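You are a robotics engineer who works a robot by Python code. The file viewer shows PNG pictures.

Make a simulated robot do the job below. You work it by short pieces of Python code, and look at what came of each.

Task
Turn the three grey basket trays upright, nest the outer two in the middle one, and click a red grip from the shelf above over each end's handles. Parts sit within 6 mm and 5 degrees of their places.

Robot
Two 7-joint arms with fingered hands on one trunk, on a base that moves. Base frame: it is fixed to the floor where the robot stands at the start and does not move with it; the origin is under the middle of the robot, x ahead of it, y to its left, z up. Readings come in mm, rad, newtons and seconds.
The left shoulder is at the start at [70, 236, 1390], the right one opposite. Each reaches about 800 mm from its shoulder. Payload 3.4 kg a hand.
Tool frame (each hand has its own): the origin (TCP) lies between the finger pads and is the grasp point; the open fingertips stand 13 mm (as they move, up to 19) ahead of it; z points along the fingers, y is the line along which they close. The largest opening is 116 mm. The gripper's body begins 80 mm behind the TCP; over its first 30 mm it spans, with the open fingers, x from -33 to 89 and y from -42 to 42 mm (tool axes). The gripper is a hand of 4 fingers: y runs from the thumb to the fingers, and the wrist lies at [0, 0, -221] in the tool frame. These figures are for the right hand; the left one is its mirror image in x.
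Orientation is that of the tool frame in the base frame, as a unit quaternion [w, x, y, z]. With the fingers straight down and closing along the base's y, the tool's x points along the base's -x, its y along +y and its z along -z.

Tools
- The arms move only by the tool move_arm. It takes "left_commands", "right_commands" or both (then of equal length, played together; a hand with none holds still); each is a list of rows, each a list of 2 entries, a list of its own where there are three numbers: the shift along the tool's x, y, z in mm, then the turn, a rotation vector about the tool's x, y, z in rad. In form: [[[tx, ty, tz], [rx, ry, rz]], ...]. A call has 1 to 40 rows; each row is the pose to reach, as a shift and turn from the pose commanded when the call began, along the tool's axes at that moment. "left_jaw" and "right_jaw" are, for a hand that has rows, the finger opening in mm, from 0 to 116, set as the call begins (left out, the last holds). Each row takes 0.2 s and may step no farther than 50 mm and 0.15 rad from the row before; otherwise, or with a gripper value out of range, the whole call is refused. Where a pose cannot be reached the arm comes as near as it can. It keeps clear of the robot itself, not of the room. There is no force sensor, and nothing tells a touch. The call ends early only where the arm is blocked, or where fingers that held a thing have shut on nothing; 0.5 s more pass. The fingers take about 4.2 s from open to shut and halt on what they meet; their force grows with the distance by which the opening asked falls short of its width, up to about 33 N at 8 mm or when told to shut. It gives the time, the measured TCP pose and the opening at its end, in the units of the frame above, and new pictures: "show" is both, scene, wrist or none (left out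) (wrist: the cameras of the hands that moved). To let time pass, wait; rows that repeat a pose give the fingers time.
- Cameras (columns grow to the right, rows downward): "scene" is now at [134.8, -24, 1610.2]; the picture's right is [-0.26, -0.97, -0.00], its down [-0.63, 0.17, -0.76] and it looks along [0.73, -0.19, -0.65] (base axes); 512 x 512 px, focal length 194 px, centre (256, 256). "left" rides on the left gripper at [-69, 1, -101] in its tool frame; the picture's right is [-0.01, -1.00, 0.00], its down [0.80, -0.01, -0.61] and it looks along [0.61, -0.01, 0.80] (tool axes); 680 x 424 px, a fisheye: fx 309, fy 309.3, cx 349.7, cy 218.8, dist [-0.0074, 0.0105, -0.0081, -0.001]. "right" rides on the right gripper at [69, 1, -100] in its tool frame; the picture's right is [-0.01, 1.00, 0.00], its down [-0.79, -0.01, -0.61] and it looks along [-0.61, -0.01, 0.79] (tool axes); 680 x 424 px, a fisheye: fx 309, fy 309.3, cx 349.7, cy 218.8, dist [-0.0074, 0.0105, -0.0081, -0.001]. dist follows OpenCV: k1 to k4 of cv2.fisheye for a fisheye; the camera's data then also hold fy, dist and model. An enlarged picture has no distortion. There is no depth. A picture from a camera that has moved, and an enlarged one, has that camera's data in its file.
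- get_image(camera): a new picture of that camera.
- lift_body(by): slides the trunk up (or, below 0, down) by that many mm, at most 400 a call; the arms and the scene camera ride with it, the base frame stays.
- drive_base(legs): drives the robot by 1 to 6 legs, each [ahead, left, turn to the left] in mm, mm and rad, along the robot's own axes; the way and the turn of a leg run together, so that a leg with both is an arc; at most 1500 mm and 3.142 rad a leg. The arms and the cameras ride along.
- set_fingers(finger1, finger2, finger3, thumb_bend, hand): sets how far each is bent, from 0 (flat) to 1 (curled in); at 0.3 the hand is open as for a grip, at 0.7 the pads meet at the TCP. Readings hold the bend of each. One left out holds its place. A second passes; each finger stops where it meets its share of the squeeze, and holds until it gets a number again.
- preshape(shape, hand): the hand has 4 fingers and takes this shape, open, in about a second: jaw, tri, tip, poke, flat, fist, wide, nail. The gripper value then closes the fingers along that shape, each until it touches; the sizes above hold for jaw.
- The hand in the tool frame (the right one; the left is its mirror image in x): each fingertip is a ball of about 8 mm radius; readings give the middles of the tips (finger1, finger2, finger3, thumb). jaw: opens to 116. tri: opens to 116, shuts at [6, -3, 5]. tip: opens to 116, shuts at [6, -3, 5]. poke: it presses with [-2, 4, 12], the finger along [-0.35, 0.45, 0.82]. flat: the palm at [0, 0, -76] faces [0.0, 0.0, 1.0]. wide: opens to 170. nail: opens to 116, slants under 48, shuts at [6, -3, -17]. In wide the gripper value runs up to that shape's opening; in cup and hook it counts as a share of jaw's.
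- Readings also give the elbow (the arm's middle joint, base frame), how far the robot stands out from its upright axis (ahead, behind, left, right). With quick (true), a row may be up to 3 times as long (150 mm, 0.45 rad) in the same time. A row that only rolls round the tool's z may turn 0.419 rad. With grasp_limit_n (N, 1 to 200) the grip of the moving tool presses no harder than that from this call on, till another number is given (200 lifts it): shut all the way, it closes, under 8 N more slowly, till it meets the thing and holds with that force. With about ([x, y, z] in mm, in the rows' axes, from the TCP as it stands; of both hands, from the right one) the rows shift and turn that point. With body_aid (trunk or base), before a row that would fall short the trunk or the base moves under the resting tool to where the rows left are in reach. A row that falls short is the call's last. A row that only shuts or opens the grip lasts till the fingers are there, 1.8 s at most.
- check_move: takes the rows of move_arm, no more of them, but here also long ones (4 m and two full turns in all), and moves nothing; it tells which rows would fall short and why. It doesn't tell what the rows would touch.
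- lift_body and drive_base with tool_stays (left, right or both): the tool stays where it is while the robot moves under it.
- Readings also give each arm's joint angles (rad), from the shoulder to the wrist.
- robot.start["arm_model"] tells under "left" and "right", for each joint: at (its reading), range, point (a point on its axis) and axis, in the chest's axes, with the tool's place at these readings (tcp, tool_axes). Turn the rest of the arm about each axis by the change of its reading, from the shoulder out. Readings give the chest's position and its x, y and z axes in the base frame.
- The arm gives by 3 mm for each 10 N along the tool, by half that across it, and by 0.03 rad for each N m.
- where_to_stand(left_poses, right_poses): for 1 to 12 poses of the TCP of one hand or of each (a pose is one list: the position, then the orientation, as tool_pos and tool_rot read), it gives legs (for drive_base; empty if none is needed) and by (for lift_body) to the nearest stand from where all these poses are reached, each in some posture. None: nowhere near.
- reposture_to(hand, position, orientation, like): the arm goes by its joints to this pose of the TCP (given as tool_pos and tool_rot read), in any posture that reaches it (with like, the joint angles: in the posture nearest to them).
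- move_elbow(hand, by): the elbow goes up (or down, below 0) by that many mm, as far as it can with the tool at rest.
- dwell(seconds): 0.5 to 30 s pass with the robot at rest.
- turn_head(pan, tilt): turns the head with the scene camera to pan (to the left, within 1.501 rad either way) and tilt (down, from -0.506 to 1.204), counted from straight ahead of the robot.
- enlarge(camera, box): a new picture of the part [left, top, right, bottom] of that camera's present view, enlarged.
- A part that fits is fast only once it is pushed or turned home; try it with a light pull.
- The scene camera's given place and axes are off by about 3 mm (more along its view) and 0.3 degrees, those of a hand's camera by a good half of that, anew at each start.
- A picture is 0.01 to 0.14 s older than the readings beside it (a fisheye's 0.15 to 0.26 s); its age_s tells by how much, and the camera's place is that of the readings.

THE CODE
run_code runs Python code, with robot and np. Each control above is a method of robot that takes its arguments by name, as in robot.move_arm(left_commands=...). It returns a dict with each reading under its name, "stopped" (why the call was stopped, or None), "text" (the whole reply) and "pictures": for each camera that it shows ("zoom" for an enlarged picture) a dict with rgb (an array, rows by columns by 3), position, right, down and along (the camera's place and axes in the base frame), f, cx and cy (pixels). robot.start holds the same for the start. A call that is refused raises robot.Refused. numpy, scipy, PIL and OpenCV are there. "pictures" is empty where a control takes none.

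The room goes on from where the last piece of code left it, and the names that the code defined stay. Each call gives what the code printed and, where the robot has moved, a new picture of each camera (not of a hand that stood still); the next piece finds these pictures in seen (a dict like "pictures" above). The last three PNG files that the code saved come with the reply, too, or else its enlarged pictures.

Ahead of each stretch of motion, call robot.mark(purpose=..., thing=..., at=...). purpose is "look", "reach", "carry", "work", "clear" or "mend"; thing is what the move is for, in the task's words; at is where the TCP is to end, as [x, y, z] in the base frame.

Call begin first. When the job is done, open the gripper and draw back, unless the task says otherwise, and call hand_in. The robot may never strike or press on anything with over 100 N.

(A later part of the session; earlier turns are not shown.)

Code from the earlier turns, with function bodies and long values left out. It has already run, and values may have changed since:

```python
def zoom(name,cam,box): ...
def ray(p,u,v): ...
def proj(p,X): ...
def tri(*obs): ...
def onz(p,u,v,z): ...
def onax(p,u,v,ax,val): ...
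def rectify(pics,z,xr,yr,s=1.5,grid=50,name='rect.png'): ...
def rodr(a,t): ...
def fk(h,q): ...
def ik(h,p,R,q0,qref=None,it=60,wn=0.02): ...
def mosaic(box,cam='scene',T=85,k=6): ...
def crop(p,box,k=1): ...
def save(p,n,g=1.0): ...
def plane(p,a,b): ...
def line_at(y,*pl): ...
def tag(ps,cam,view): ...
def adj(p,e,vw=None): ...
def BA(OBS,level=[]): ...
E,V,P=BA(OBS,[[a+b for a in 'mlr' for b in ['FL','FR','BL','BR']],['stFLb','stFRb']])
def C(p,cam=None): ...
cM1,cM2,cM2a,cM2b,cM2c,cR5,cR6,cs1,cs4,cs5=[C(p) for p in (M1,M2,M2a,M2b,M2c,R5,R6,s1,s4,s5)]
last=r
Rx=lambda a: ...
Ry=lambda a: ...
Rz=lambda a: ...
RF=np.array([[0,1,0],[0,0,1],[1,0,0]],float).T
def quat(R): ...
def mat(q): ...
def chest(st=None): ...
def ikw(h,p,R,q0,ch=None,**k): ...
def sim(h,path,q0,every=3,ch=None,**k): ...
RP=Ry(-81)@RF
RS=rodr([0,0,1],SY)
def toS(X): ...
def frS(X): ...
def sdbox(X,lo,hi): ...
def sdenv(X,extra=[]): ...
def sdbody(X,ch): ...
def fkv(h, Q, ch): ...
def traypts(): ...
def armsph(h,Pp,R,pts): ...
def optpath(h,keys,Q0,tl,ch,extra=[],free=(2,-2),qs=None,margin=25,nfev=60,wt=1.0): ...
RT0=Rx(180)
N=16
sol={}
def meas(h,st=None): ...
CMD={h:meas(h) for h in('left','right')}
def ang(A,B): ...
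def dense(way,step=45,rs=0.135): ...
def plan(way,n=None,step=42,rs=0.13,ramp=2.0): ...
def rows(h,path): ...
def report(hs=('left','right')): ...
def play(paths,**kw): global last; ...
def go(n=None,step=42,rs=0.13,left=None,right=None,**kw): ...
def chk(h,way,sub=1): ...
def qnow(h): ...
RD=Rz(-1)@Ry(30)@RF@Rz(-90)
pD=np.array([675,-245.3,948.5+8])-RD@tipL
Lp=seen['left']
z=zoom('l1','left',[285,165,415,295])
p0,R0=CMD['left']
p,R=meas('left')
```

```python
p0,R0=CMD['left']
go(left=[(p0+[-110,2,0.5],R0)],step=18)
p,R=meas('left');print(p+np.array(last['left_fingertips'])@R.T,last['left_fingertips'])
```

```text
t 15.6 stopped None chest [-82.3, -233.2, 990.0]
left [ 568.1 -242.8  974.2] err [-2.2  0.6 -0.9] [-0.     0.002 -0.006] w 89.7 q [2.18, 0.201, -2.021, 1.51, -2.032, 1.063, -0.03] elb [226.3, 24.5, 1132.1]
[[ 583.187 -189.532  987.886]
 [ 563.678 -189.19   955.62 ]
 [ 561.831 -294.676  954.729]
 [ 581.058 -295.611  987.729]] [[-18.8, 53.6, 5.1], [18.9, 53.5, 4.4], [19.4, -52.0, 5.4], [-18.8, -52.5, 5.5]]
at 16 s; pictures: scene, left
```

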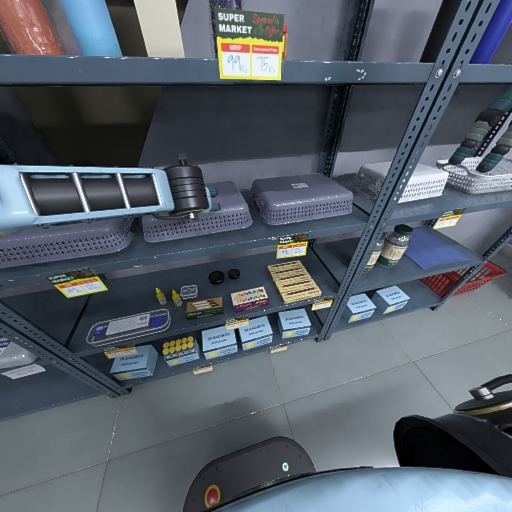

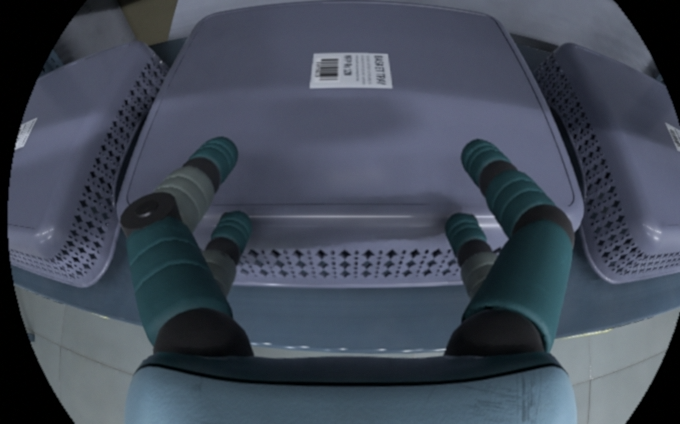

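```python
Lp=seen['left'];print(proj(Lp,[P['mFL'],P['mFR'],P['mBL'],P['mBR']]))
def onS(p,u,v,xs):
    o,d=ray(p,u,v);o=toS(o);d=d@RS;return o+d*(xs-o[0])/d[0]
print('left upright',onS(cs1,0,447,-1),onS(cs1,50,490,-1),onS(cM1,10,955,-1),onS(cM1,48,986,-1))
print('right upright',onS(cR6,104,165,-1),onS(cR6,30,560,-1),onS(cM2b,1103,446,-1))
def traypts2():
    o=[]
    for hx,hy,z,rr in((130.5,164,65,35),(118,151,4,25)):
        for sx in(-1,1):
            for sy in(-1,1):
                for a in(0,45,90):o.append([sx*(hx-rr+rr*np.cos(np.radians(a))),sy*(hy-rr+rr*np.sin(np.radians(a))),z])
            for y in np.linspace(-97,97,7):o.append([sx*hx,y,z])
            for x in np.linspace(-64,64,5):o.append([x,sx*hy,z])
    for sy in(-1,1):
        for x in(-45,0,45):o.append([x,sy*167,83])
    return np.array(o)
TP=traypts2();ch=chest()
pG=np.array([446,-245,910.]);tl=(TP@RT0.T+pG+[124.5,0,38.5]-pG)@RP
OTH=[([-70,190,865],[195,530,950]),([-70,-525,865],[195,-188,950])]
def clear(h,Q,tl,extra,ch):
    Pp,R,pts=fkv(h,Q,ch);S,rad=armsph(h,Pp,R,pts)
    for i in range(len(Q)):
        s=''
        if tl is not None:
            T=Pp[i]+tl@R[i].T;s='tray env %.0f body %.0f xmax %.0f z %.0f..%.0f y %.0f..%.0f'%(sdenv(T,extra).min(),sdbody(T,ch).min(),toS(T)[:,0].max(),T[:,2].min(),T[:,2].max(),T[:,1].min(),T[:,1].max())
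        print(i,Q[i].round(2),Pp[i].round(),'z',R[i][:,2].round(2),'y',R[i][:,1].round(2),'arm env %.0f body %.0f'%((sdenv(S[i])-rad).min(),(sdbody(S[i],ch)-rad).min()),s)
keys={0:(pG+[0,0,110],RP),N-1:(np.array([440,-245,1020.]),Ry(-5)@Rx(180)@RP)}
Q,c=optpath('right',keys,sol['B-'],tl,ch,OTH,free=(1,-1),margin=45,nfev=50);print(c);clear('right',Q,tl,OTH,ch);sol['B2']=Q
```

```text
[[308.221  88.229]
 [392.289  88.403]
 [312.224  52.896]
 [388.083  53.494]]
left upright [ -1.    545.393 957.493] [ -1.    536.826 865.609] [ -1.    535.273 956.408] [ -1.    537.749 918.121]
right upright [  -1.    -538.169  865.191] [  -1.    -536.777 1094.278] [  -1.    -539.281  866.069]
3.0164657534240824
0 [ 0.66 -0.15 -0.67  1.08  0.39  1.32 -0.65] [ 446. -245. 1020.] z [0.16 0.   0.99] y [-0.99  0.    0.16] arm env 43 body 59 tray env 31 body 373 xmax 198 z 975..1055 y -412..-78
1 [ 0.59 -0.07 -0.69  1.3   0.35  1.21 -0.74] [ 418. -246. 1036.] z [0.13 0.06 0.99] y [-0.99  0.07  0.12] arm env 66 body 57 tray env 45 body 347 xmax 167 z 982..1088 y -426..-86
2 [ 0.51  0.02 -0.72  1.49  0.32  1.08 -0.84] [ 389. -240. 1041.] z [0.12 0.15 0.98] y [-0.98  0.14  0.1 ] arm env 95 body 57 tray env 45 body 310 xmax 145 z 973..1113 y -430..-87
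3 [ 0.45  0.12 -0.75  1.67  0.3   0.95 -0.93] [ 361. -230. 1041.] z [0.13 0.26 0.96] y [-0.97  0.21  0.08] arm env 124 body 64 tray env 45 body 274 xmax 123 z 957..1132 y -429..-83
4 [ 0.41  0.21 -0.79  1.82  0.29  0.82 -1.04] [ 336. -217. 1036.] z [0.15 0.37 0.92] y [-0.96  0.28  0.04] arm env 152 body 77 tray env 46 body 242 xmax 102 z 937..1149 y -422..-76
5 [ 0.39  0.32 -0.83  1.96  0.3   0.68 -1.15] [ 315. -205. 1030.] z [0.17 0.49 0.86] y [-0.94  0.34 -0.  ] arm env 175 body 82 tray env 54 body 210 xmax 84 z 917..1167 y -409..-73
6 [ 0.41  0.43 -0.88  2.08  0.35  0.53 -1.27] [ 300. -192. 1022.] z [0.2  0.6  0.77] y [-0.92  0.39 -0.08] arm env 187 body 90 tray env 45 body 184 xmax 71 z 899..1186 y -388..-74
7 [ 0.48  0.52 -0.92  2.17  0.43  0.36 -1.39] [ 294. -179. 1018.] z [0.22 0.72 0.66] y [-0.89  0.42 -0.17] arm env 192 body 99 tray env 45 body 166 xmax 66 z 889..1209 y -359..-77
8 [ 0.61  0.59 -0.97  2.23  0.55  0.15 -1.5 ] [ 295. -160. 1011.] z [0.24 0.83 0.5 ] y [-0.87  0.41 -0.26] arm env 193 body 110 tray env 44 body 154 xmax 66 z 873..1224 y -309..-79
9 [ 0.77  0.62 -1.02  2.27  0.71 -0.09 -1.61] [ 298. -140. 1001.] z [0.26 0.92 0.3 ] y [-0.86  0.36 -0.36] arm env 191 body 116 tray env 45 body 156 xmax 68 z 860..1230 y -247..-85
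10 [ 0.98  0.62 -1.07  2.27  0.9  -0.36 -1.71] [ 301. -123.  987.] z [0.26 0.96 0.05] y [-0.85  0.25 -0.47] arm env 190 body 124 tray env 45 body 171 xmax 71 z 854..1239 y -198..-79
11 [ 1.22  0.58 -1.11  2.21  1.09 -0.65 -1.81] [ 311. -117.  979.] z [ 0.28  0.93 -0.22] y [-0.82  0.11 -0.56] arm env 188 body 133 tray env 45 body 179 xmax 81 z 861..1236 y -213..-26
12 [ 1.47  0.49 -1.16  2.07  1.29 -0.94 -1.91] [ 332. -123.  974.] z [ 0.32  0.81 -0.5 ] y [-0.81 -0.05 -0.59] arm env 191 body 146 tray env 45 body 199 xmax 99 z 870..1211 y -243..31
13 [ 1.7   0.38 -1.23  1.8   1.47 -1.23 -1.98] [ 379. -151.  980.] z [ 0.37  0.57 -0.73] y [-0.85 -0.11 -0.52] arm env 173 body 169 tray env 45 body 258 xmax 141 z 894..1166 y -296..34
14 [ 1.9   0.24 -1.34  1.45  1.63 -1.51 -2.07] [ 419. -193.  993.] z [ 0.34  0.28 -0.9 ] y [-0.92 -0.1  -0.38] arm env 119 body 175 tray env 57 body 318 xmax 177 z 931..1114 y -352..-9
15 [ 2.07  0.09 -1.49  1.06  1.75 -1.77 -2.17] [ 440. -245. 1020.] z [ 0.24  0.   -0.97] y [-0.97 -0.   -0.24] arm env 71 body 152 tray env 53 body 365 xmax 188 z 986..1079 y -412..-78
at 16 s; pictures: none, as the robot has not moved
```

```python
TR={'l':(np.array([675.5,114,0]),-2.9),'m':(np.array([680.6,-245.3,0]),-0.6),'r':(np.array([661,-609.5,0]),-1.6)}
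def hookpose(k,h):
    c,y=TR[k];return c+Rz(y)@[153.5,0,956.5],Rz(y)@Ry(38)@RF@Rz(90 if h=='right' else -90)
pHr,RHr=hookpose('r','right');pHm,RHm=hookpose('m','left');pHl,RHl=hookpose('l','left')
tg=pHr+[-260,8,45]
for q0 in([1.0,0.2,-0.5,1.2,0.5,-1.2,1.0],[1.5,0.6,-1,1.5,-2,1.2,2.9],[1.5,0.6,-1,1.5,-2,1.2,-2]):
    qb=ikw('right',tg,RHr,q0);print(qb[:3])
    Q=np.linspace(qnow('right'),qb[0],9);clear('right',Q,None,[],chest())
ch2=(chest()[0]+[175,-6,0],chest()[1])
print(ikw('left',pHm,RHm,qnow('left'),ch2)[:3],ikw('left',pHl,RHl,qnow('left'),ch2)[:3],ikw('right',pHr,RHr,[1.0,0.2,-0.5,1.2,0.5,-1.2,1.0],ch2)[:3])
```

```text
(array([ 1.059,  0.554, -0.149,  1.572,  0.573, -1.643,  1.694]), np.float64(2.8963333485840745e-13), np.float64(4.245013523899263e-16))
0 [ 0.14  2.49  0.1   1.27 -0.7   2.01  1.46] [ 228. -690. 1139.] z [ 0.  0. -1.] y [0.03 1.   0.  ] arm env 212 body 227 
1 [ 0.26  2.25  0.07  1.31 -0.54  1.56  1.49] [ 317. -691. 1139.] z [ 0.51  0.31 -0.8 ] y [-0.06  0.94  0.33] arm env 162 body 248 
2 [ 0.37  2.01  0.04  1.34 -0.38  1.1   1.52] [ 383. -701. 1194.] z [ 0.82  0.48 -0.3 ] y [-0.21  0.75  0.62] arm env 105 body 265 
3 [ 0.49  1.76  0.01  1.38 -0.22  0.64  1.55] [ 415. -750. 1257.] z [0.9  0.36 0.24] y [-0.39  0.43  0.81] arm env 73 body 278 
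4 [ 0.6   1.52 -0.02  1.42 -0.06  0.18  1.57] [ 433. -825. 1272.] z [0.84 0.01 0.54] y [-0.54  0.03  0.84] arm env 49 body 282 
5 [ 0.72  1.28 -0.05  1.46  0.1  -0.27  1.6 ] [ 465. -879. 1223.] z [ 0.8  -0.36  0.47] y [-0.59 -0.39  0.71] arm env 14 body 274 
6 [ 0.83  1.04 -0.09  1.5   0.26 -0.73  1.63] [ 516. -862. 1133.] z [ 0.85 -0.52  0.13] y [-0.51 -0.72  0.47] arm env -35 body 257 
7 [ 0.94  0.8  -0.12  1.53  0.41 -1.19  1.66] [ 559. -760. 1048.] z [ 0.89 -0.36 -0.28] y [-0.31 -0.93  0.2 ] arm env 5 body 235 
8 [ 1.06  0.55 -0.15  1.57  0.57 -1.64  1.69] [ 554. -606. 1001.] z [ 0.79 -0.02 -0.62] y [-0.03 -1.    0.  ] arm env 73 body 213 
(array([ 1.015, -0.401,  0.528,  2.147, -2.862,  1.48 ,  3.002]), np.float64(190.33845142018245), np.float64(1.3864422332947473))
0 [ 0.14  2.49  0.1   1.27 -0.7   2.01  1.46] [ 228. -690. 1139.] z [ 0.  0. -1.] y [0.03 1.   0.  ] arm env 212 body 227 
1 [ 0.25  2.13  0.16  1.38 -0.97  1.95  1.65] [ 242. -741. 1075.] z [ 0.12  0.07 -0.99] y [0.16 0.98 0.09] arm env 206 body 256 
2 [ 0.36  1.77  0.21  1.49 -1.24  1.88  1.84] [ 282. -756. 1015.] z [ 0.27  0.13 -0.95] y [0.25 0.95 0.21] arm env 178 body 277 
3 [ 0.47  1.41  0.26  1.6  -1.51  1.81  2.04] [ 339. -739.  977.] z [ 0.47  0.2  -0.86] y [0.3  0.88 0.37] arm env 131 body 281 
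4 [ 0.58  1.04  0.32  1.71 -1.78  1.75  2.23] [ 401. -698.  973.] z [ 0.66  0.26 -0.7 ] y [0.31 0.76 0.58] arm env 96 body 256 
5 [ 0.69  0.68  0.37  1.82 -2.05  1.68  2.42] [ 453. -647. 1002.] z [ 0.82  0.31 -0.48] y [0.26 0.55 0.8 ] arm env 103 body 215 
6 [ 0.8   0.32  0.42  1.93 -2.32  1.61  2.62] [ 483. -597. 1053.] z [ 0.92  0.32 -0.22] y [0.14 0.24 0.96] arm env 128 body 169 
7 [ 0.91 -0.04  0.47  2.04 -2.59  1.55  2.81] [ 489. -555. 1109.] z [0.96 0.28 0.02] y [ 0.02 -0.13  0.99] arm env 85 body 130 
8 [ 1.02 -0.4   0.53  2.15 -2.86  1.48  3.  ] [ 477. -522. 1153.] z [0.96 0.2  0.18] y [-0.05 -0.51  0.86] arm env 60 body 100 
(array([ 1.439,  1.016, -0.925,  1.572, -2.058,  1.285, -1.122]), np.float64(2.058812137115366e-13), np.float64(7.871684016845178e-16))
0 [ 0.14  2.49  0.1   1.27 -0.7   2.01  1.46] [ 228. -690. 1139.] z [ 0.  0. -1.] y [0.03 1.   0.  ] arm env 212 body 227 
1 [ 0.31  2.3  -0.03  1.31 -0.87  1.92  1.13] [ 216. -761. 1102.] z [ 0.11  0.02 -0.99] y [-0.18  0.98 -0.  ] arm env 230 body 243 
2 [ 0.47  2.12 -0.15  1.34 -1.04  1.83  0.81] [ 221. -811. 1050.] z [ 0.2   0.03 -0.98] y [-0.43  0.9  -0.06] arm env 232 body 258 
3 [ 0.63  1.94 -0.28  1.38 -1.21  1.74  0.49] [ 246. -837.  994.] z [ 0.27  0.03 -0.96] y [-0.68  0.71 -0.16] arm env 209 body 271 
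4 [ 0.79  1.75 -0.41  1.42 -1.38  1.65  0.17] [ 293. -838.  947.] z [ 0.33  0.03 -0.94] y [-0.86  0.41 -0.3 ] arm env 165 body 280 
5 [ 0.95  1.57 -0.54  1.46 -1.55  1.56 -0.16] [ 357. -814.  920.] z [ 0.42  0.01 -0.91] y [-0.91 -0.01 -0.42] arm env 106 body 283 
6 [ 1.12  1.38 -0.67  1.5  -1.72  1.47 -0.48] [ 430. -767.  918.] z [ 0.52 -0.02 -0.85] y [-0.76 -0.47 -0.45] arm env 41 body 277 
7 [ 1.28  1.2  -0.8   1.53 -1.89  1.38 -0.8 ] [ 500. -697.  947.] z [ 0.65 -0.03 -0.76] y [-0.42 -0.84 -0.33] arm env 31 body 268 
8 [ 1.44  1.02 -0.92  1.57 -2.06  1.28 -1.12] [ 554. -606. 1001.] z [ 0.79 -0.02 -0.62] y [-0.03 -1.    0.  ] arm env 73 body 257 
(array([ 1.886, -0.026, -1.836,  0.765, -1.874,  1.012, -0.59 ]), np.float64(1.9793430222398625e-13), np.float64(4.003305233130328e-16)) (array([ 1.96 ,  0.878, -1.868,  1.186, -1.639,  0.801, -1.197]), np.float64(3.606310639398066e-13), np.float64(3.183878063463436e-16)) (array([ 1.165,  0.389, -0.168,  1.145,  0.431, -1.372,  1.549]), np.float64(6.108291704787954e-13), np.float64(3.826008306514201e-16))
at 16 s; pictures: none, as the robot has not moved
```

```python
for tg,q0 in((np.array([450,-590,1020.]),[1.5,0.6,-1,1.5,-2,1.2,-1.5]),(np.array([420,-560,1000.]),[1.0,0.2,-0.5,1.2,0.5,-1.2,1.0])):
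    qb=ikw('right',tg,RHr,q0);print(qb[:3])
    Q=np.linspace(qnow('right'),qb[0],9);clear('right',Q,None,[([35,-532,865],[305,-192,950])],chest())
```

```text
(array([ 1.424,  1.306, -0.85 ,  2.001, -1.913,  1.383, -0.944]), np.float64(2.571978228294578e-13), np.float64(3.6305522879213207e-16))
0 [ 0.14  2.49  0.1   1.27 -0.7   2.01  1.46] [ 228. -690. 1139.] z [ 0.  0. -1.] y [0.03 1.   0.  ] arm env 212 body 227 
1 [ 0.3   2.34 -0.02  1.36 -0.85  1.93  1.16] [ 213. -744. 1103.] z [ 0.07 -0.   -1.  ] y [-0.2   0.98 -0.02] arm env 231 body 240 
2 [ 0.46  2.19 -0.14  1.45 -1.    1.85  0.86] [ 213. -780. 1059.] z [ 0.13 -0.01 -0.99] y [-0.47  0.88 -0.07] arm env 235 body 252 
3 [ 0.62  2.05 -0.25  1.54 -1.15  1.78  0.56] [ 230. -797. 1015.] z [ 0.2  -0.02 -0.98] y [-0.72  0.67 -0.16] arm env 224 body 263 
4 [ 0.78  1.9  -0.37  1.63 -1.31  1.7   0.26] [ 264. -794.  979.] z [ 0.27 -0.04 -0.96] y [-0.9   0.34 -0.27] arm env 194 body 273 
5 [ 0.94  1.75 -0.49  1.73 -1.46  1.62 -0.04] [ 311. -771.  958.] z [ 0.38 -0.06 -0.92] y [-0.93 -0.08 -0.37] arm env 152 body 281 
6 [ 1.1   1.6  -0.61  1.82 -1.61  1.54 -0.34] [ 364. -729.  958.] z [ 0.5  -0.07 -0.86] y [-0.76 -0.52 -0.4 ] arm env 116 body 282 
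7 [ 1.26  1.45 -0.73  1.91 -1.76  1.46 -0.64] [ 414. -668.  980.] z [ 0.65 -0.07 -0.76] y [-0.42 -0.86 -0.28] arm env 106 body 270 
8 [ 1.42  1.31 -0.85  2.   -1.91  1.38 -0.94] [ 450. -590. 1020.] z [ 0.79 -0.02 -0.62] y [-0.03 -1.    0.  ] arm env 93 body 245 
(array([ 0.831,  0.923, -0.121,  2.185,  0.927, -1.775,  2.127]), np.float64(1.25519440721643e-13), np.float64(2.1578025672922817e-16))
0 [ 0.14  2.49  0.1   1.27 -0.7   2.01  1.46] [ 228. -690. 1139.] z [ 0.  0. -1.] y [0.03 1.   0.  ] arm env 212 body 227 
1 [ 0.23  2.29  0.07  1.38 -0.5   1.54  1.54] [ 320. -659. 1126.] z [ 0.44  0.32 -0.84] y [-0.05  0.94  0.34] arm env 160 body 244 
2 [ 0.32  2.1   0.05  1.5  -0.29  1.07  1.62] [ 388. -629. 1172.] z [ 0.73  0.55 -0.4 ] y [-0.17  0.72  0.68] arm env 102 body 259 
3 [ 0.4   1.9   0.02  1.61 -0.09  0.59  1.71] [ 423. -636. 1236.] z [0.85 0.52 0.11] y [-0.31  0.32  0.9 ] arm env 69 body 272 
4 [ 0.49  1.71 -0.01  1.73  0.11  0.12  1.79] [ 441. -679. 1267.] z [0.87 0.24 0.42] y [-0.39 -0.17  0.9 ] arm env 50 body 280 
5 [ 0.57  1.51 -0.04  1.84  0.32 -0.36  1.88] [ 460. -719. 1238.] z [ 0.91 -0.09  0.41] y [-0.38 -0.61  0.7 ] arm env 32 body 280 
6 [ 0.66  1.31 -0.07  1.96  0.52 -0.83  1.96] [ 477. -711. 1160.] z [ 0.96 -0.25  0.12] y [-0.28 -0.87  0.39] arm env 48 body 267 
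7 [ 0.75  1.12 -0.09  2.07  0.72 -1.3   2.04] [ 471. -647. 1071.] z [ 0.94 -0.19 -0.27] y [-0.16 -0.98  0.13] arm env 95 body 244 
8 [ 0.83  0.92 -0.12  2.19  0.93 -1.78  2.13] [ 420. -560. 1000.] z [ 0.79 -0.02 -0.62] y [-0.03 -1.    0.  ] arm env 130 body 213
at 16 s; pictures: none, as the robot has not moved
```

```python
def repost(h,p,R,q0):
    global last
    q=ikw(h,p,R,q0)[0]
    last=robot.reposture_to(hand=h,position=[float(a) for a in p],orientation=quat(R),like=q.tolist());CMD[h]=(np.array(p,float),R);report([h])
def drive(legs,**k):
    global last
    last=robot.drive_base(legs=legs,**k)
    for h in CMD:CMD[h]=meas(h)
    report();print(last['robot x, y, heading'])
robot.mark(purpose='reach',thing='far walls of the middle and right basket trays',at=pHr.round().tolist())
repost('right',np.array([450,-590,1020.]),RHr,[1.5,0.6,-1,1.5,-2,1.2,-1.5])
go(left=[(CMD['left'][0]+[8,0,22],Ry(2)@RD),(pHm+[-180,6,45],RHm)],right=[(pHr+[-180,6,45],RHr)],right_jaw=90)
drive([[175,0,0]])
```

```text
t 18.2 stopped None chest [-80.2, -232.8, 989.9]
right [ 450.7 -591.6 1019. ] err [ 0.7 -1.6 -1. ] [ 0.002  0.003 -0.003] w 115.9 q [1.396, 1.309, -0.815, 2.009, -1.911, 1.395, -0.946] elb [59.6, -728.9, 996.2]
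t 21.2 stopped None chest [-79.8, -232.0, 990.7]
left [ 652.3 -239.5  998.8] err [-1.8  1.4 -2.7] [-0.002  0.003  0.001] w 90.0 q [2.007, -0.03, -1.904, 0.773, -1.719, 1.037, -0.627] elb [245.3, -41.3, 1097.8]
right [ 634.2 -608.2 1002.6] err [-0.2 -0.4  1.1] [-0.002  0.001 -0.004] w 90.6 q [1.527, 0.744, -0.942, 1.133, -2.131, 1.21, -1.304] elb [188.9, -641.7, 999.5]
t 23.3 stopped None chest [97.1, -237.8, 990.4]
left [ 828.3 -248.6  998.8] err [0. 0. 0.] [0. 0. 0.] w 90.0 q [2.007, -0.03, -1.904, 0.773, -1.719, 1.037, -0.627] elb [417.5, -48.8, 1097.2]
right [ 810.4 -615.5 1001.4] err [0. 0. 0.] [0. 0. 0.] w 90.6 q [1.525, 0.744, -0.942, 1.134, -2.129, 1.211, -1.302] elb [365.8, -653.9, 999.2]
[91.1, -234.7, -0.031]
at 23 s; pictures: scene, right, left
```

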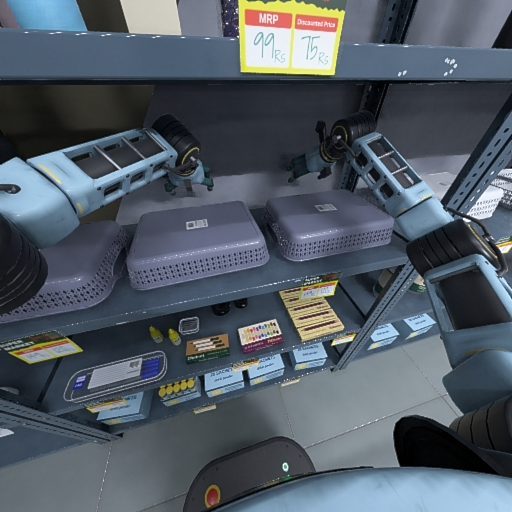

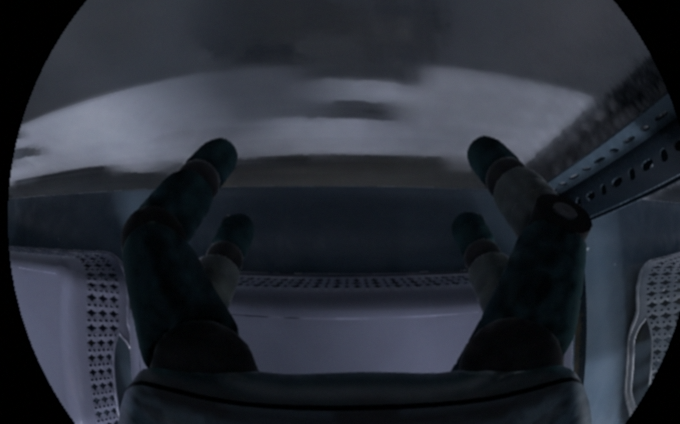

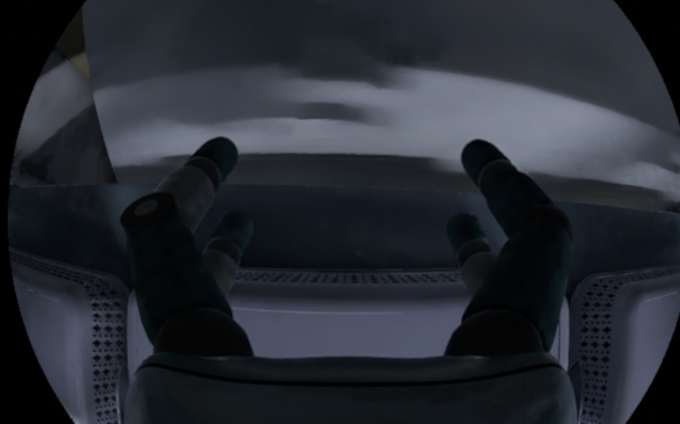

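```python
robot.mark(purpose='work',thing='middle and right grey basket trays',at=(pHm+[-124,0,0]).round().tolist())
dl=np.array([-124,1,0.]);dr=np.array([-121,4,0.])
play({'left':plan([CMD['left'],(pHm,RHm)],3,ramp=1)+plan([(pHm,RHm),(pHm+dl,RHm)],10,step=18),
      'right':plan([CMD['right'],(pHr,RHr)],3,ramp=1)+plan([(pHr,RHr),(pHr+dr,RHr)],10,step=18)})
```

```text
t 26.4 stopped None chest [94.9, -238.4, 991.1]
left [ 709.5 -245.5  958. ] err [-0.6  0.4  1.5] [-0.002 -0.001  0.005] w 89.6 q [2.183, 0.248, -1.962, 1.59, -1.906, 1.154, -0.072] elb [400.1, 28.9, 1137.7]
right [ 692.8 -608.3  956.3] err [-0.6  1.5 -0.2] [-0.002 -0.002 -0.004] w 91.0 q [1.265, 1.197, -0.883, 1.834, -2.068, 1.213, -0.995] elb [265.2, -726.0, 970.5]
at 26 s; pictures: scene, right, left
```

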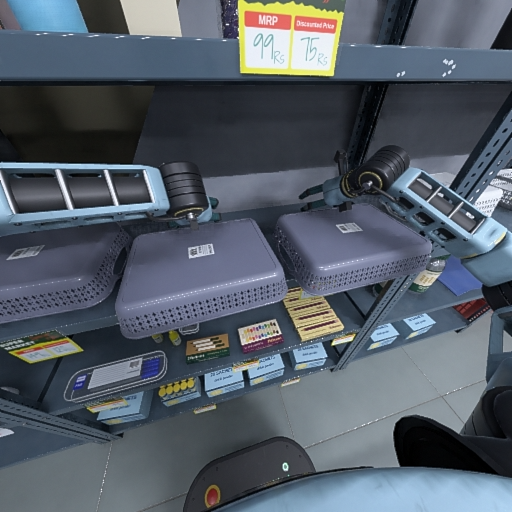

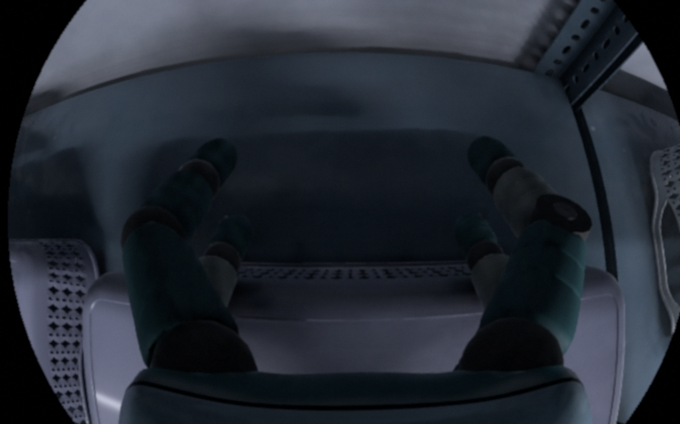

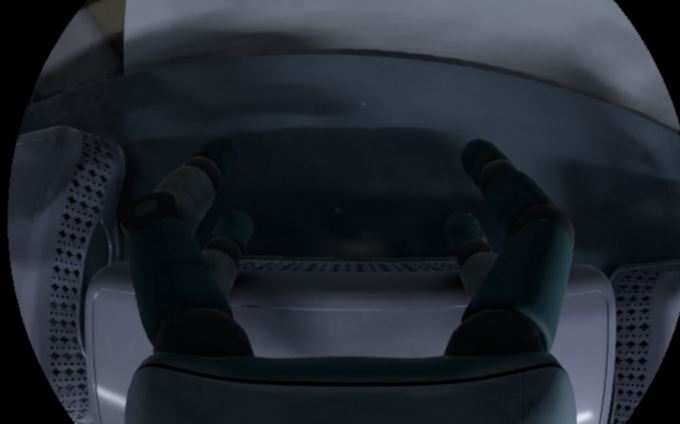

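```python
M3=C(mosaic([0,190,492,354]),'scene')
rectify([M3],948.5,(380,800),(-830,330),1.6,name='a.png')
rectify([M3],884,(380,800),(-830,330),1.6,name='b.png')
```

```text
at 26 s; pictures: a.png, b.png
```

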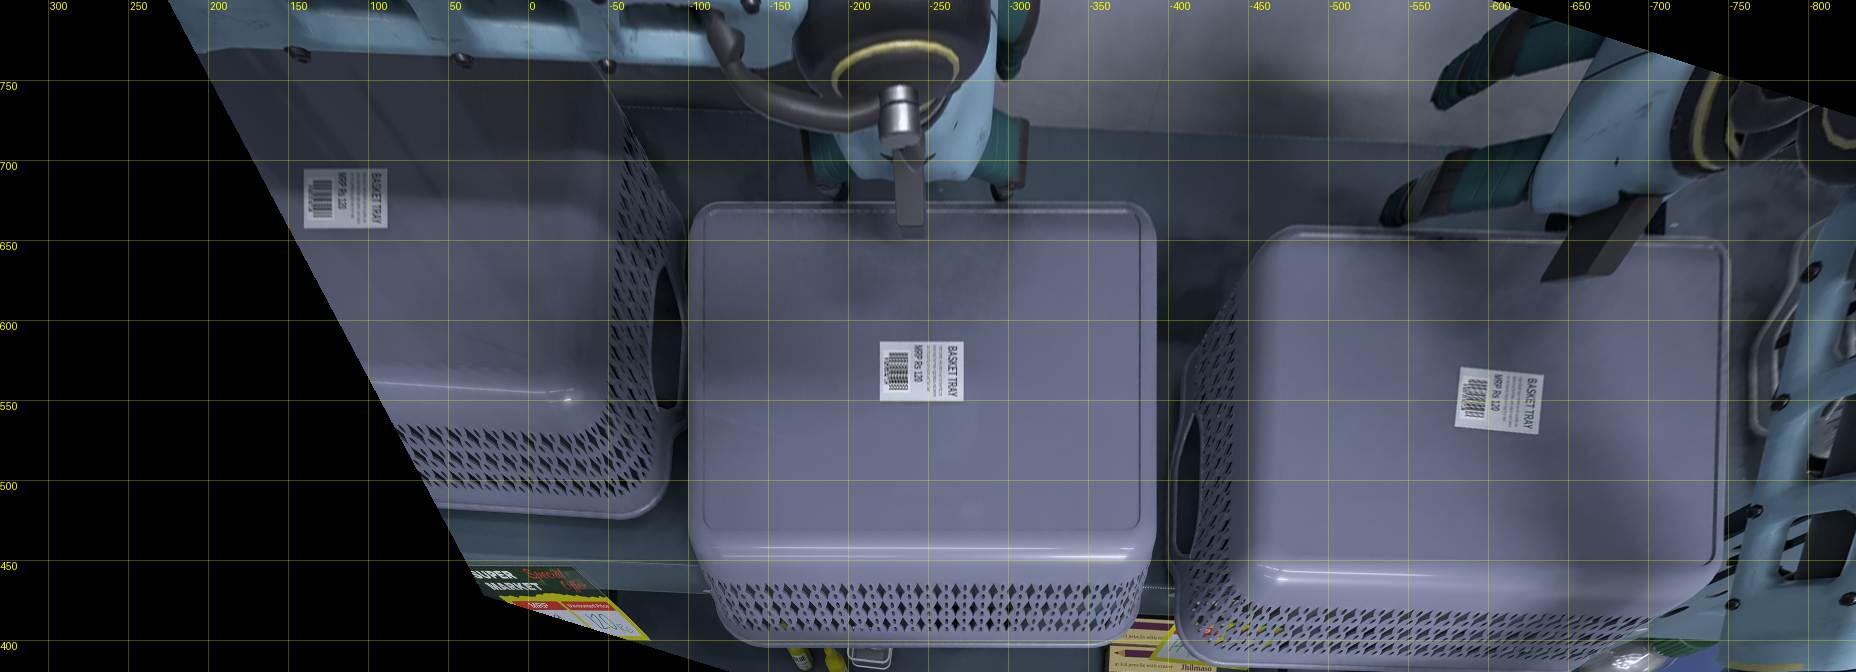

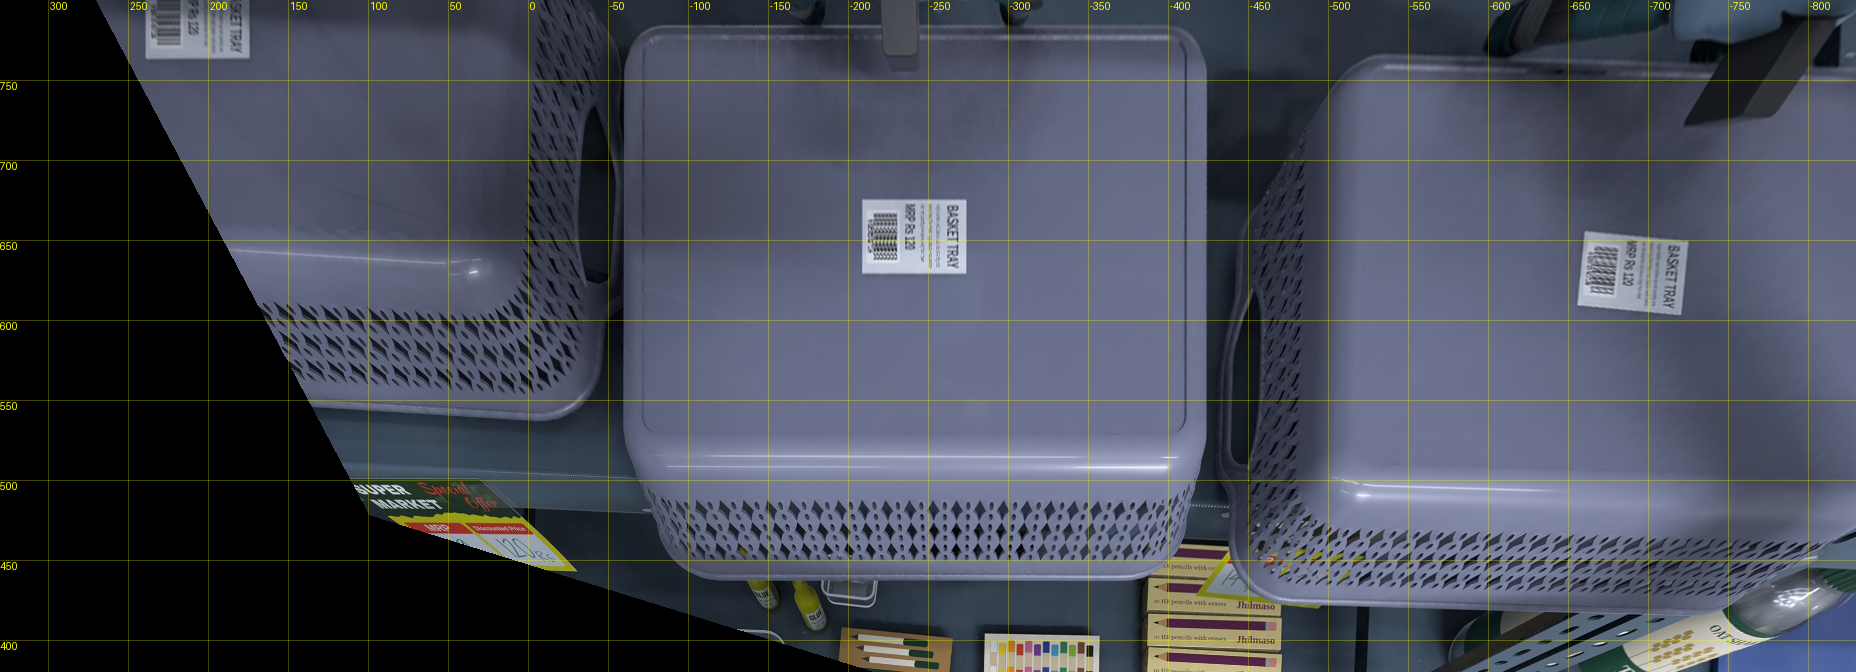

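```python
TR['m']=(np.array([568.3,-245.7,0]),-0.15);TR['r']=(np.array([549.6,-607,0]),-1.8)
dl=RS@np.array([-103,-9,0.])
pl=CMD['left'][0];pr=CMD['right'][0]
wayL=[CMD['left'],(pl+[22,8,42],RHm),(pHl+[-10,-40,50],RHl),(pHl+[0,-1,22],RHl),(pHl,RHl)]
pa=plan(wayL);pb=plan([(pHl,RHl),(pHl+dl,RHl)],step=18)
q=qnow('left');Q=[]
for p,R in pa+pb:q=ikw('left',p,R,q)[0];Q.append(q)
clear('left',np.array(Q[::3]),None,[],chest())
robot.mark(purpose='reach',thing='far wall of the left basket tray',at=pHl.round().tolist())
play({'left':pa,'right':plan([CMD['right'],(pr+[8,0,45],RHr),(pr+[-70,10,65],RHr)],len(pa))})
robot.mark(purpose='work',thing='left grey basket tray',at=(pHl+dl).round().tolist())
if not last['stopped']:play({'left':pb})
```

```text
0 [ 2.1   0.26 -1.86  1.54 -1.95  1.21 -0.14] [ 714. -245.  966.] z [ 0.79 -0.01 -0.62] y [0.01 1.   0.  ] arm env 62 body 176 
1 [ 2.03  0.41 -1.74  1.42 -1.96  1.19 -0.44] [ 764. -175. 1003.] z [ 0.79 -0.02 -0.62] y [0.02 1.   0.  ] arm env 32 body 195 
2 [ 1.96  0.69 -1.66  1.43 -1.94  1.11 -0.73] [ 792.  -58. 1006.] z [ 0.79 -0.03 -0.62] y [0.04 1.   0.  ] arm env 29 body 225 
3 [ 1.88  0.84 -1.57  1.26 -1.83  1.03 -1.1 ] [ 817.   60. 1006.] z [ 0.79 -0.04 -0.62] y [0.05 1.   0.  ] arm env 28 body 241 
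4 [ 1.76  0.91 -1.53  1.21 -1.82  0.92 -1.21] [829. 106. 956.] z [ 0.79 -0.04 -0.62] y [0.05 1.   0.  ] arm env 67 body 249 
5 [ 1.75  1.04 -1.5   1.42 -1.88  0.96 -1.11] [794. 105. 956.] z [ 0.79 -0.04 -0.62] y [0.05 1.   0.  ] arm env 78 body 259 
6 [ 1.74  1.21 -1.47  1.69 -1.93  1.02 -1.01] [743. 103. 956.] z [ 0.79 -0.04 -0.62] y [0.05 1.   0.  ] arm env 78 body 270 
t 30.3 stopped None chest [94.5, -236.9, 990.6]
left [828.1 106.4 956.5] err [-0.7  0.2 -0. ] [-0.001  0.    -0.001] w 89.5 q [2.04, 0.892, -1.984, 1.23, -1.597, 0.764, -1.171] elb [352.5, 185.9, 1065.3]
right [ 621.4 -600.3 1020.3] err [-2.  -0.5 -1.2] [-0.    -0.001 -0.003] w 90.9 q [1.361, 1.323, -0.77, 2.025, -1.906, 1.4, -0.949] elb [235.3, -738.7, 990.9]
t 32.3 stopped None chest [94.1, -236.8, 990.6]
left [725.2 103.4 956.8] err [-0.3  1.3  0.3] [ 0.    -0.002 -0.   ] w 89.3 q [2.201, 1.244, -1.995, 1.784, -1.84, 0.918, -0.934] elb [278.0, 246.1, 1047.9]
at 32 s; pictures: scene, right, left
```

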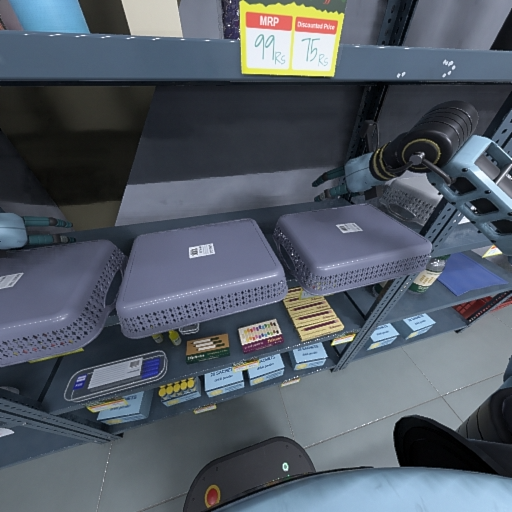

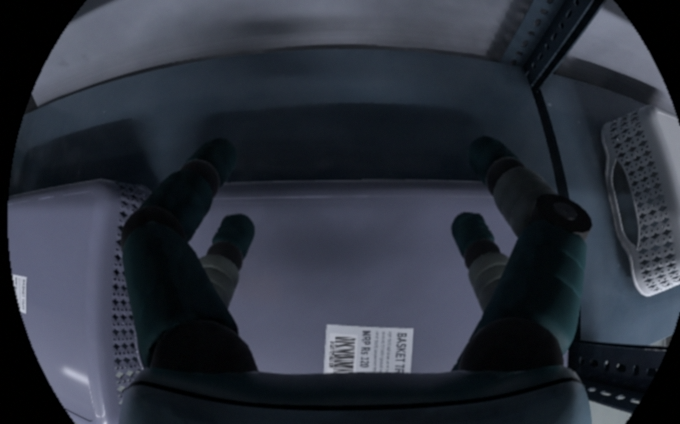

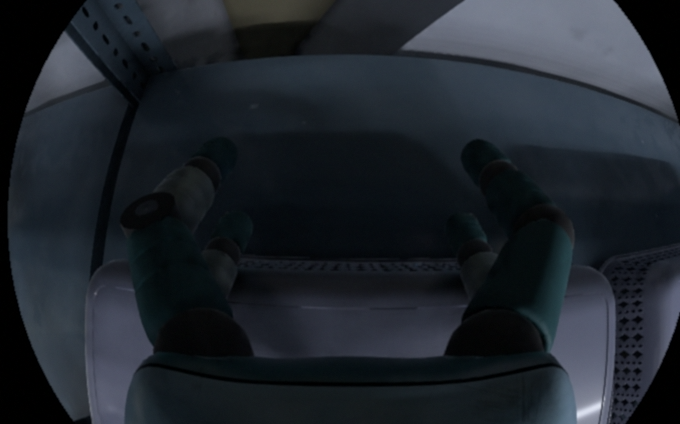

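```python
ALL3=[([-72,-525,880],[195,530,950])]
ch3=(chest()[0]+[-175,6,0],chest()[1])
for h,ps,Rs,tg,q0 in(('right',meas('right')[0]+[-175,6,0],RHr,[370,-260,840.],[.4,0,-.75,1,.4,1.7,-.6]),('left',np.array([465,110,1020.]),RHl,[380,105,840.],[.4,0.3,-.4,1,.4,1.7,-.3])):
    qa=ikw(h,ps,Rs,qnow(h),ch3,qref=qnow(h))[0];qb=ikw(h,tg,RP,q0,ch3);print(qb[:3])
    clear(h,np.linspace(qa,qb[0],9),None,ALL3,ch3)
```

```text
(array([ 0.446, -0.119, -0.802,  0.794,  0.353,  1.813, -0.621]), np.float64(2.2027541069836642e-13), np.float64(7.437740932888913e-16))
0 [ 1.35  1.32 -0.77  2.01 -1.91  1.39 -0.96] [ 447. -594. 1021.] z [ 0.79 -0.02 -0.62] y [-0.03 -1.   -0.  ] arm env 95 body 246 
1 [ 1.24  1.14 -0.78  1.86 -1.62  1.44 -0.92] [ 447. -514.  938.] z [ 0.52  0.3  -0.8 ] y [ 0.06 -0.95 -0.32] arm env 95 body 258 
2 [ 1.13  0.96 -0.78  1.7  -1.34  1.49 -0.88] [ 420. -430.  884.] z [ 0.16  0.6  -0.78] y [ 0.   -0.79 -0.61] arm env 66 body 250 
3 [ 1.01  0.78 -0.78  1.55 -1.06  1.55 -0.83] [ 382. -356.  864.] z [-0.2   0.81 -0.56] y [-0.17 -0.59 -0.79] arm env 29 body 229 
4 [ 0.9   0.6  -0.79  1.4  -0.78  1.6  -0.79] [ 350. -301.  870.] z [-0.45  0.88 -0.17] y [-0.41 -0.37 -0.83] arm env 17 body 200 
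5 [ 0.79  0.42 -0.79  1.25 -0.49  1.65 -0.75] [ 335. -269.  886.] z [-0.53  0.8   0.28] y [-0.67 -0.19 -0.72] arm env 2 body 163 
6 [ 0.67  0.24 -0.79  1.1  -0.21  1.71 -0.71] [ 339. -257.  895.] z [-0.42  0.6   0.68] y [-0.87 -0.06 -0.49] arm env 64 body 119 
7 [ 0.56  0.06 -0.8   0.95  0.07  1.76 -0.66] [ 356. -258.  882.] z [-0.17  0.32  0.93] y [-0.98  0.   -0.18] arm env 95 body 70 
8 [ 0.45 -0.12 -0.8   0.79  0.35  1.81 -0.62] [ 370. -260.  840.] z [0.16 0.   0.99] y [-0.99  0.    0.16] arm env 114 body 18 
(array([ 0.154,  0.391, -0.187,  1.128,  0.437,  1.738, -0.028]), np.float64(9.845568954283847e-14), np.float64(3.1321164472262558e-16))
0 [ 2.37  1.43 -1.87  2.01 -1.76  1.21 -0.96] [ 465.  110. 1020.] z [ 0.79 -0.04 -0.62] y [0.05 1.   0.  ] arm env 107 body 251 
1 [ 2.1   1.3  -1.66  1.9  -1.48  1.27 -0.84] [457.  48. 974.] z [ 0.57 -0.23 -0.79] y [ 0.03  0.96 -0.26] arm env 118 body 256 
2 [ 1.82  1.17 -1.45  1.79 -1.21  1.34 -0.73] [433. -25. 939.] z [ 0.28 -0.47 -0.84] y [-0.06  0.86 -0.5 ] arm env 114 body 259 
3 [ 1.54  1.04 -1.24  1.68 -0.94  1.41 -0.61] [398. -93. 927.] z [-0.05 -0.69 -0.72] y [-0.25  0.7  -0.66] arm env 114 body 261 
4 [ 1.26  0.91 -1.03  1.57 -0.66  1.47 -0.49] [ 366. -137.  941.] z [-0.33 -0.85 -0.4 ] y [-0.5   0.52 -0.69] arm env 76 body 250 
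5 [ 0.99  0.78 -0.82  1.46 -0.39  1.54 -0.38] [ 356. -141.  968.] z [-0.47 -0.88  0.07] y [-0.74  0.35 -0.58] arm env 60 body 230 
6 [ 0.71  0.65 -0.61  1.35 -0.11  1.61 -0.26] [372. -97. 978.] z [-0.39 -0.73  0.56] y [-0.91  0.21 -0.36] arm env 17 body 199 
7 [ 0.43  0.52 -0.4   1.24  0.16  1.67 -0.14] [395.  -8. 939.] z [-0.13 -0.42  0.9 ] y [-0.99  0.11 -0.1 ] arm env 65 body 158 
8 [ 0.15  0.39 -0.19  1.13  0.44  1.74 -0.03] [380. 105. 840.] z [0.16 0.   0.99] y [-0.99  0.    0.16] arm env 121 body 116
at 32 s; pictures: none, as the robot has not moved
```

```python
for h,ps,Rs,tg,Rt,q0 in(('right',meas('right')[0]+[-175,6,0],RHr,[340,-330,860.],Ry(-60)@RF,[.2,0.2,-.75,1.5,.4,1.3,-.6]),('left',np.array([465,110,1020.]),RHl,[350,115,850.],Ry(-60)@RF,[.2,0.5,-.4,1.5,.4,1.3,-.3])):
    qa=ikw(h,ps,Rs,qnow(h),ch3,qref=qnow(h))[0];qb=ikw(h,tg,Rt,q0,ch3);print(qb[:3])
    clear(h,np.linspace(qa,qb[0],9),None,ALL3,ch3)
```

```text
(array([-0.026,  0.231, -0.702,  1.664,  0.494,  1.241, -0.713]), np.float64(2.5579538487363607e-13), np.float64(4.2028370637264747e-17))
0 [ 1.35  1.32 -0.77  2.01 -1.91  1.39 -0.96] [ 447. -594. 1021.] z [ 0.79 -0.02 -0.62] y [-0.03 -1.   -0.  ] arm env 95 body 246 
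1 [ 1.18  1.18 -0.76  1.96 -1.61  1.37 -0.93] [ 431. -491.  927.] z [ 0.52  0.34 -0.78] y [ 0.14 -0.94 -0.32] arm env 96 body 246 
2 [ 1.01  1.05 -0.76  1.92 -1.31  1.35 -0.9 ] [ 381. -397.  871.] z [ 0.15  0.65 -0.74] y [ 0.12 -0.76 -0.64] arm env 97 body 244 
3 [ 0.84  0.91 -0.75  1.88 -1.01  1.33 -0.87] [ 321. -322.  857.] z [-0.19  0.85 -0.49] y [-0.08 -0.51 -0.86] arm env 76 body 229 
4 [ 0.66  0.78 -0.74  1.84 -0.71  1.31 -0.84] [ 275. -276.  877.] z [-0.39  0.92 -0.08] y [-0.39 -0.24 -0.89] arm env 91 body 196 
5 [ 0.49  0.64 -0.73  1.79 -0.41  1.3  -0.81] [ 258. -260.  910.] z [-0.4   0.83  0.38] y [-0.71 -0.02 -0.7 ] arm env 104 body 170 
6 [ 0.32  0.5  -0.72  1.75 -0.11  1.28 -0.78] [ 273. -271.  930.] z [-0.21  0.62  0.76] y [-0.93  0.11 -0.34] arm env 148 body 125 
7 [ 0.15  0.37 -0.71  1.71  0.19  1.26 -0.74] [ 307. -298.  917.] z [0.13 0.32 0.94] y [-0.99  0.12  0.1 ] arm env 164 body 74 
8 [-0.03  0.23 -0.7   1.66  0.49  1.24 -0.71] [ 340. -330.  860.] z [0.5  0.   0.87] y [-0.87  0.    0.5 ] arm env 152 body 20 
(array([-0.314,  0.621, -0.13 ,  1.689,  0.67 ,  1.347, -0.215]), np.float64(9.845568954283847e-14), np.float64(4.53834581729487e-16))
0 [ 2.37  1.43 -1.87  2.01 -1.76  1.21 -0.96] [ 465.  110. 1020.] z [ 0.79 -0.04 -0.62] y [0.05 1.   0.  ] arm env 107 body 251 
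1 [ 2.04  1.33 -1.65  1.97 -1.46  1.22 -0.87] [443.  27. 949.] z [ 0.53 -0.29 -0.79] y [ 0.1   0.95 -0.28] arm env 122 body 249 
2 [ 1.7   1.23 -1.44  1.93 -1.15  1.24 -0.77] [397. -57. 900.] z [ 0.19 -0.55 -0.81] y [ 0.01  0.83 -0.56] arm env 113 body 249 
3 [ 1.37  1.13 -1.22  1.89 -0.85  1.26 -0.68] [ 341. -126.  888.] z [-0.16 -0.77 -0.62] y [-0.23  0.64 -0.73] arm env 95 body 245 
4 [ 1.03  1.03 -1.    1.85 -0.54  1.28 -0.59] [ 300. -165.  910.] z [-0.39 -0.89 -0.24] y [-0.54  0.43 -0.72] arm env 102 body 213 
5 [ 0.69  0.92 -0.78  1.81 -0.24  1.29 -0.49] [ 293. -162.  946.] z [-0.41 -0.88  0.25] y [-0.82  0.24 -0.52] arm env 93 body 207 
6 [ 0.36  0.82 -0.57  1.77  0.06  1.31 -0.4 ] [ 320. -110.  962.] z [-0.19 -0.71  0.68] y [-0.98  0.1  -0.17] arm env 114 body 205 
7 [ 0.02  0.72 -0.35  1.73  0.37  1.33 -0.31] [355. -14. 931.] z [ 0.17 -0.4   0.9 ] y [-0.98  0.03  0.2 ] arm env 137 body 179 
8 [-0.31  0.62 -0.13  1.69  0.67  1.35 -0.22] [350. 115. 850.] z [0.5  0.   0.87] y [-0.87  0.    0.5 ] arm env 164 body 165
at 32 s; pictures: none, as the robot has not moved
```

```python
pl=CMD['left'][0]
robot.mark(purpose='clear',thing='left grey basket tray',at=[465,110,1020])
go(left=[(pl+[8,0,45],RHl),(np.array([640,104,1020.]),RHl)],left_jaw=44)
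drive([[-178,0,0]])
robot.mark(purpose='reach',thing='front wall of the left basket tray',at=[350,125,850])
repost('left',np.array([350,125,850.]),Ry(-60)@RF,[.2,0.5,-.4,1.5,.4,1.3,-.3])
robot.mark(purpose='reach',thing='front wall of the middle basket tray',at=[444,-246,910])
repost('right',np.array([335,-335,860.]),Ry(-60)@RF,[.2,0.3,-.8,1.5,.4,1.3,-.6])
```

```text
t 34.0 stopped None chest [94.3, -235.5, 989.8]
left [ 642.2  106.2 1019.3] err [ 2.2  2.2 -0.7] [-0.002 -0.002  0.001] w 43.9 q [2.405, 1.438, -1.902, 2.016, -1.756, 1.203, -0.967] elb [227.6, 262.0, 1029.3]
t 36.1 stopped None chest [-82.8, -230.0, 989.6]
left [ 464.7  111.4 1018.4] err [0. 0. 0.] [0. 0. 0.] w 44.0 q [2.405, 1.438, -1.902, 2.016, -1.754, 1.203, -0.967] elb [51.2, 268.3, 1029.2]
right [ 445.6 -592.8 1021.6] err [0. 0. 0.] [0. 0. 0.] w 90.9 q [1.363, 1.318, -0.771, 2.019, -1.908, 1.403, -0.951] elb [58.2, -731.1, 990.7]
[-82.8, -228.3, -0.038]
Traceback (most recent call last):
  File "code32", line 7, in <module>
    repost('left',np.array([350,125,850.]),Ry(-60)@RF,[.2,0.5,-.4,1.5,.4,1.3,-.3])
    ~~~~~~^^^^^^^^^^^^^^^^^^^^^^^^^^^^^^^^^^^^^^^^^^^^^^^^^^^^^^^^^^^^^^^^^^^^^^^^
  File "code26", line 5, in repost
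    last=robot.reposture_to(hand=h,position=[float(a) for a in p],orientation=quat(R),like=q.tolist());CMD[h]=(np.array(p,float),R);report([h])
Refused: it found no way there; nothing moved
at 36 s; pictures: scene, right, left
```

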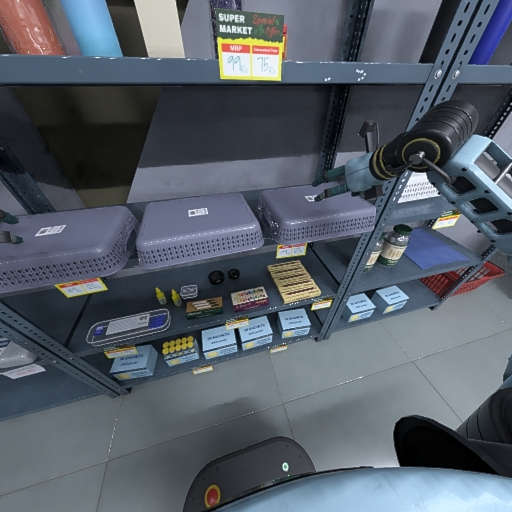

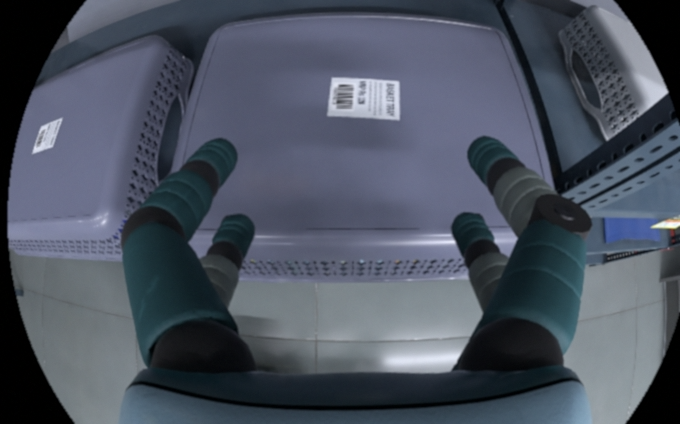

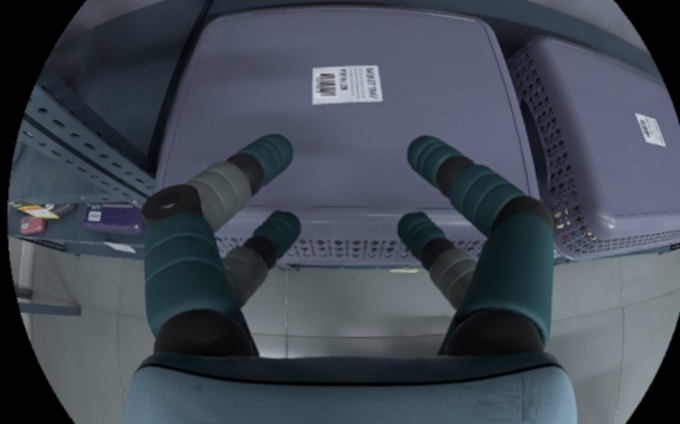

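```python
M4=C(mosaic([0,150,410,314]),'scene');L4=seen['left'];R4_=seen['right']
def tool_cam(h,p,st=None):
    P0,R0=meas(h,st);q=dict(p);q['position']=R0.T@(p['position']-P0)
    for k in('right','down','along'):q[k]=R0.T@p[k]
    return q
tc=tool_cam('left',L4)
for uv in((155,208),(148,211),(172,203)):print(onax(tc,*uv,0,-32))
print('tip',onax(tc,275,153,0,-19),'dip',onax(tc,245,171,0,-19),'mcp',onax(tc,205,358,0,-19),last['left_fingertips'],last['left_bend'])
robot.mark(purpose='look',thing='finger shape for the basket tray wall',at=last['right_tool_pos'])
last=robot.set_fingers(hand='right',finger1=0.95,finger2=0.8)
print(last['right_fingertips'],last['right_bend'])
```

```text
[-32.     47.931 -47.745]
[-32.     49.458 -48.963]
[-32.     43.76  -45.725]
tip [-19.     29.779   7.335] dip [-19.     37.952  -6.94 ] mcp [-19.     27.628 -77.309] [[-18.7, 30.7, 5.0], [18.5, 30.3, 4.1], [19.2, -29.7, 4.1], [-18.9, -30.1, 4.5]] [0.55, 0.55, 0.55, 0.55]
[[19.7, -6.0, -7.4], [-19.5, -4.2, -6.0], [-19.0, -52.9, 5.1], [19.0, -53.1, 4.5]] [0.79, 0.78, 0.39, 0.39]
at 37 s; pictures: scene, right, 094_zoom.png, 095_zoom.png, 096_zoom.png
```

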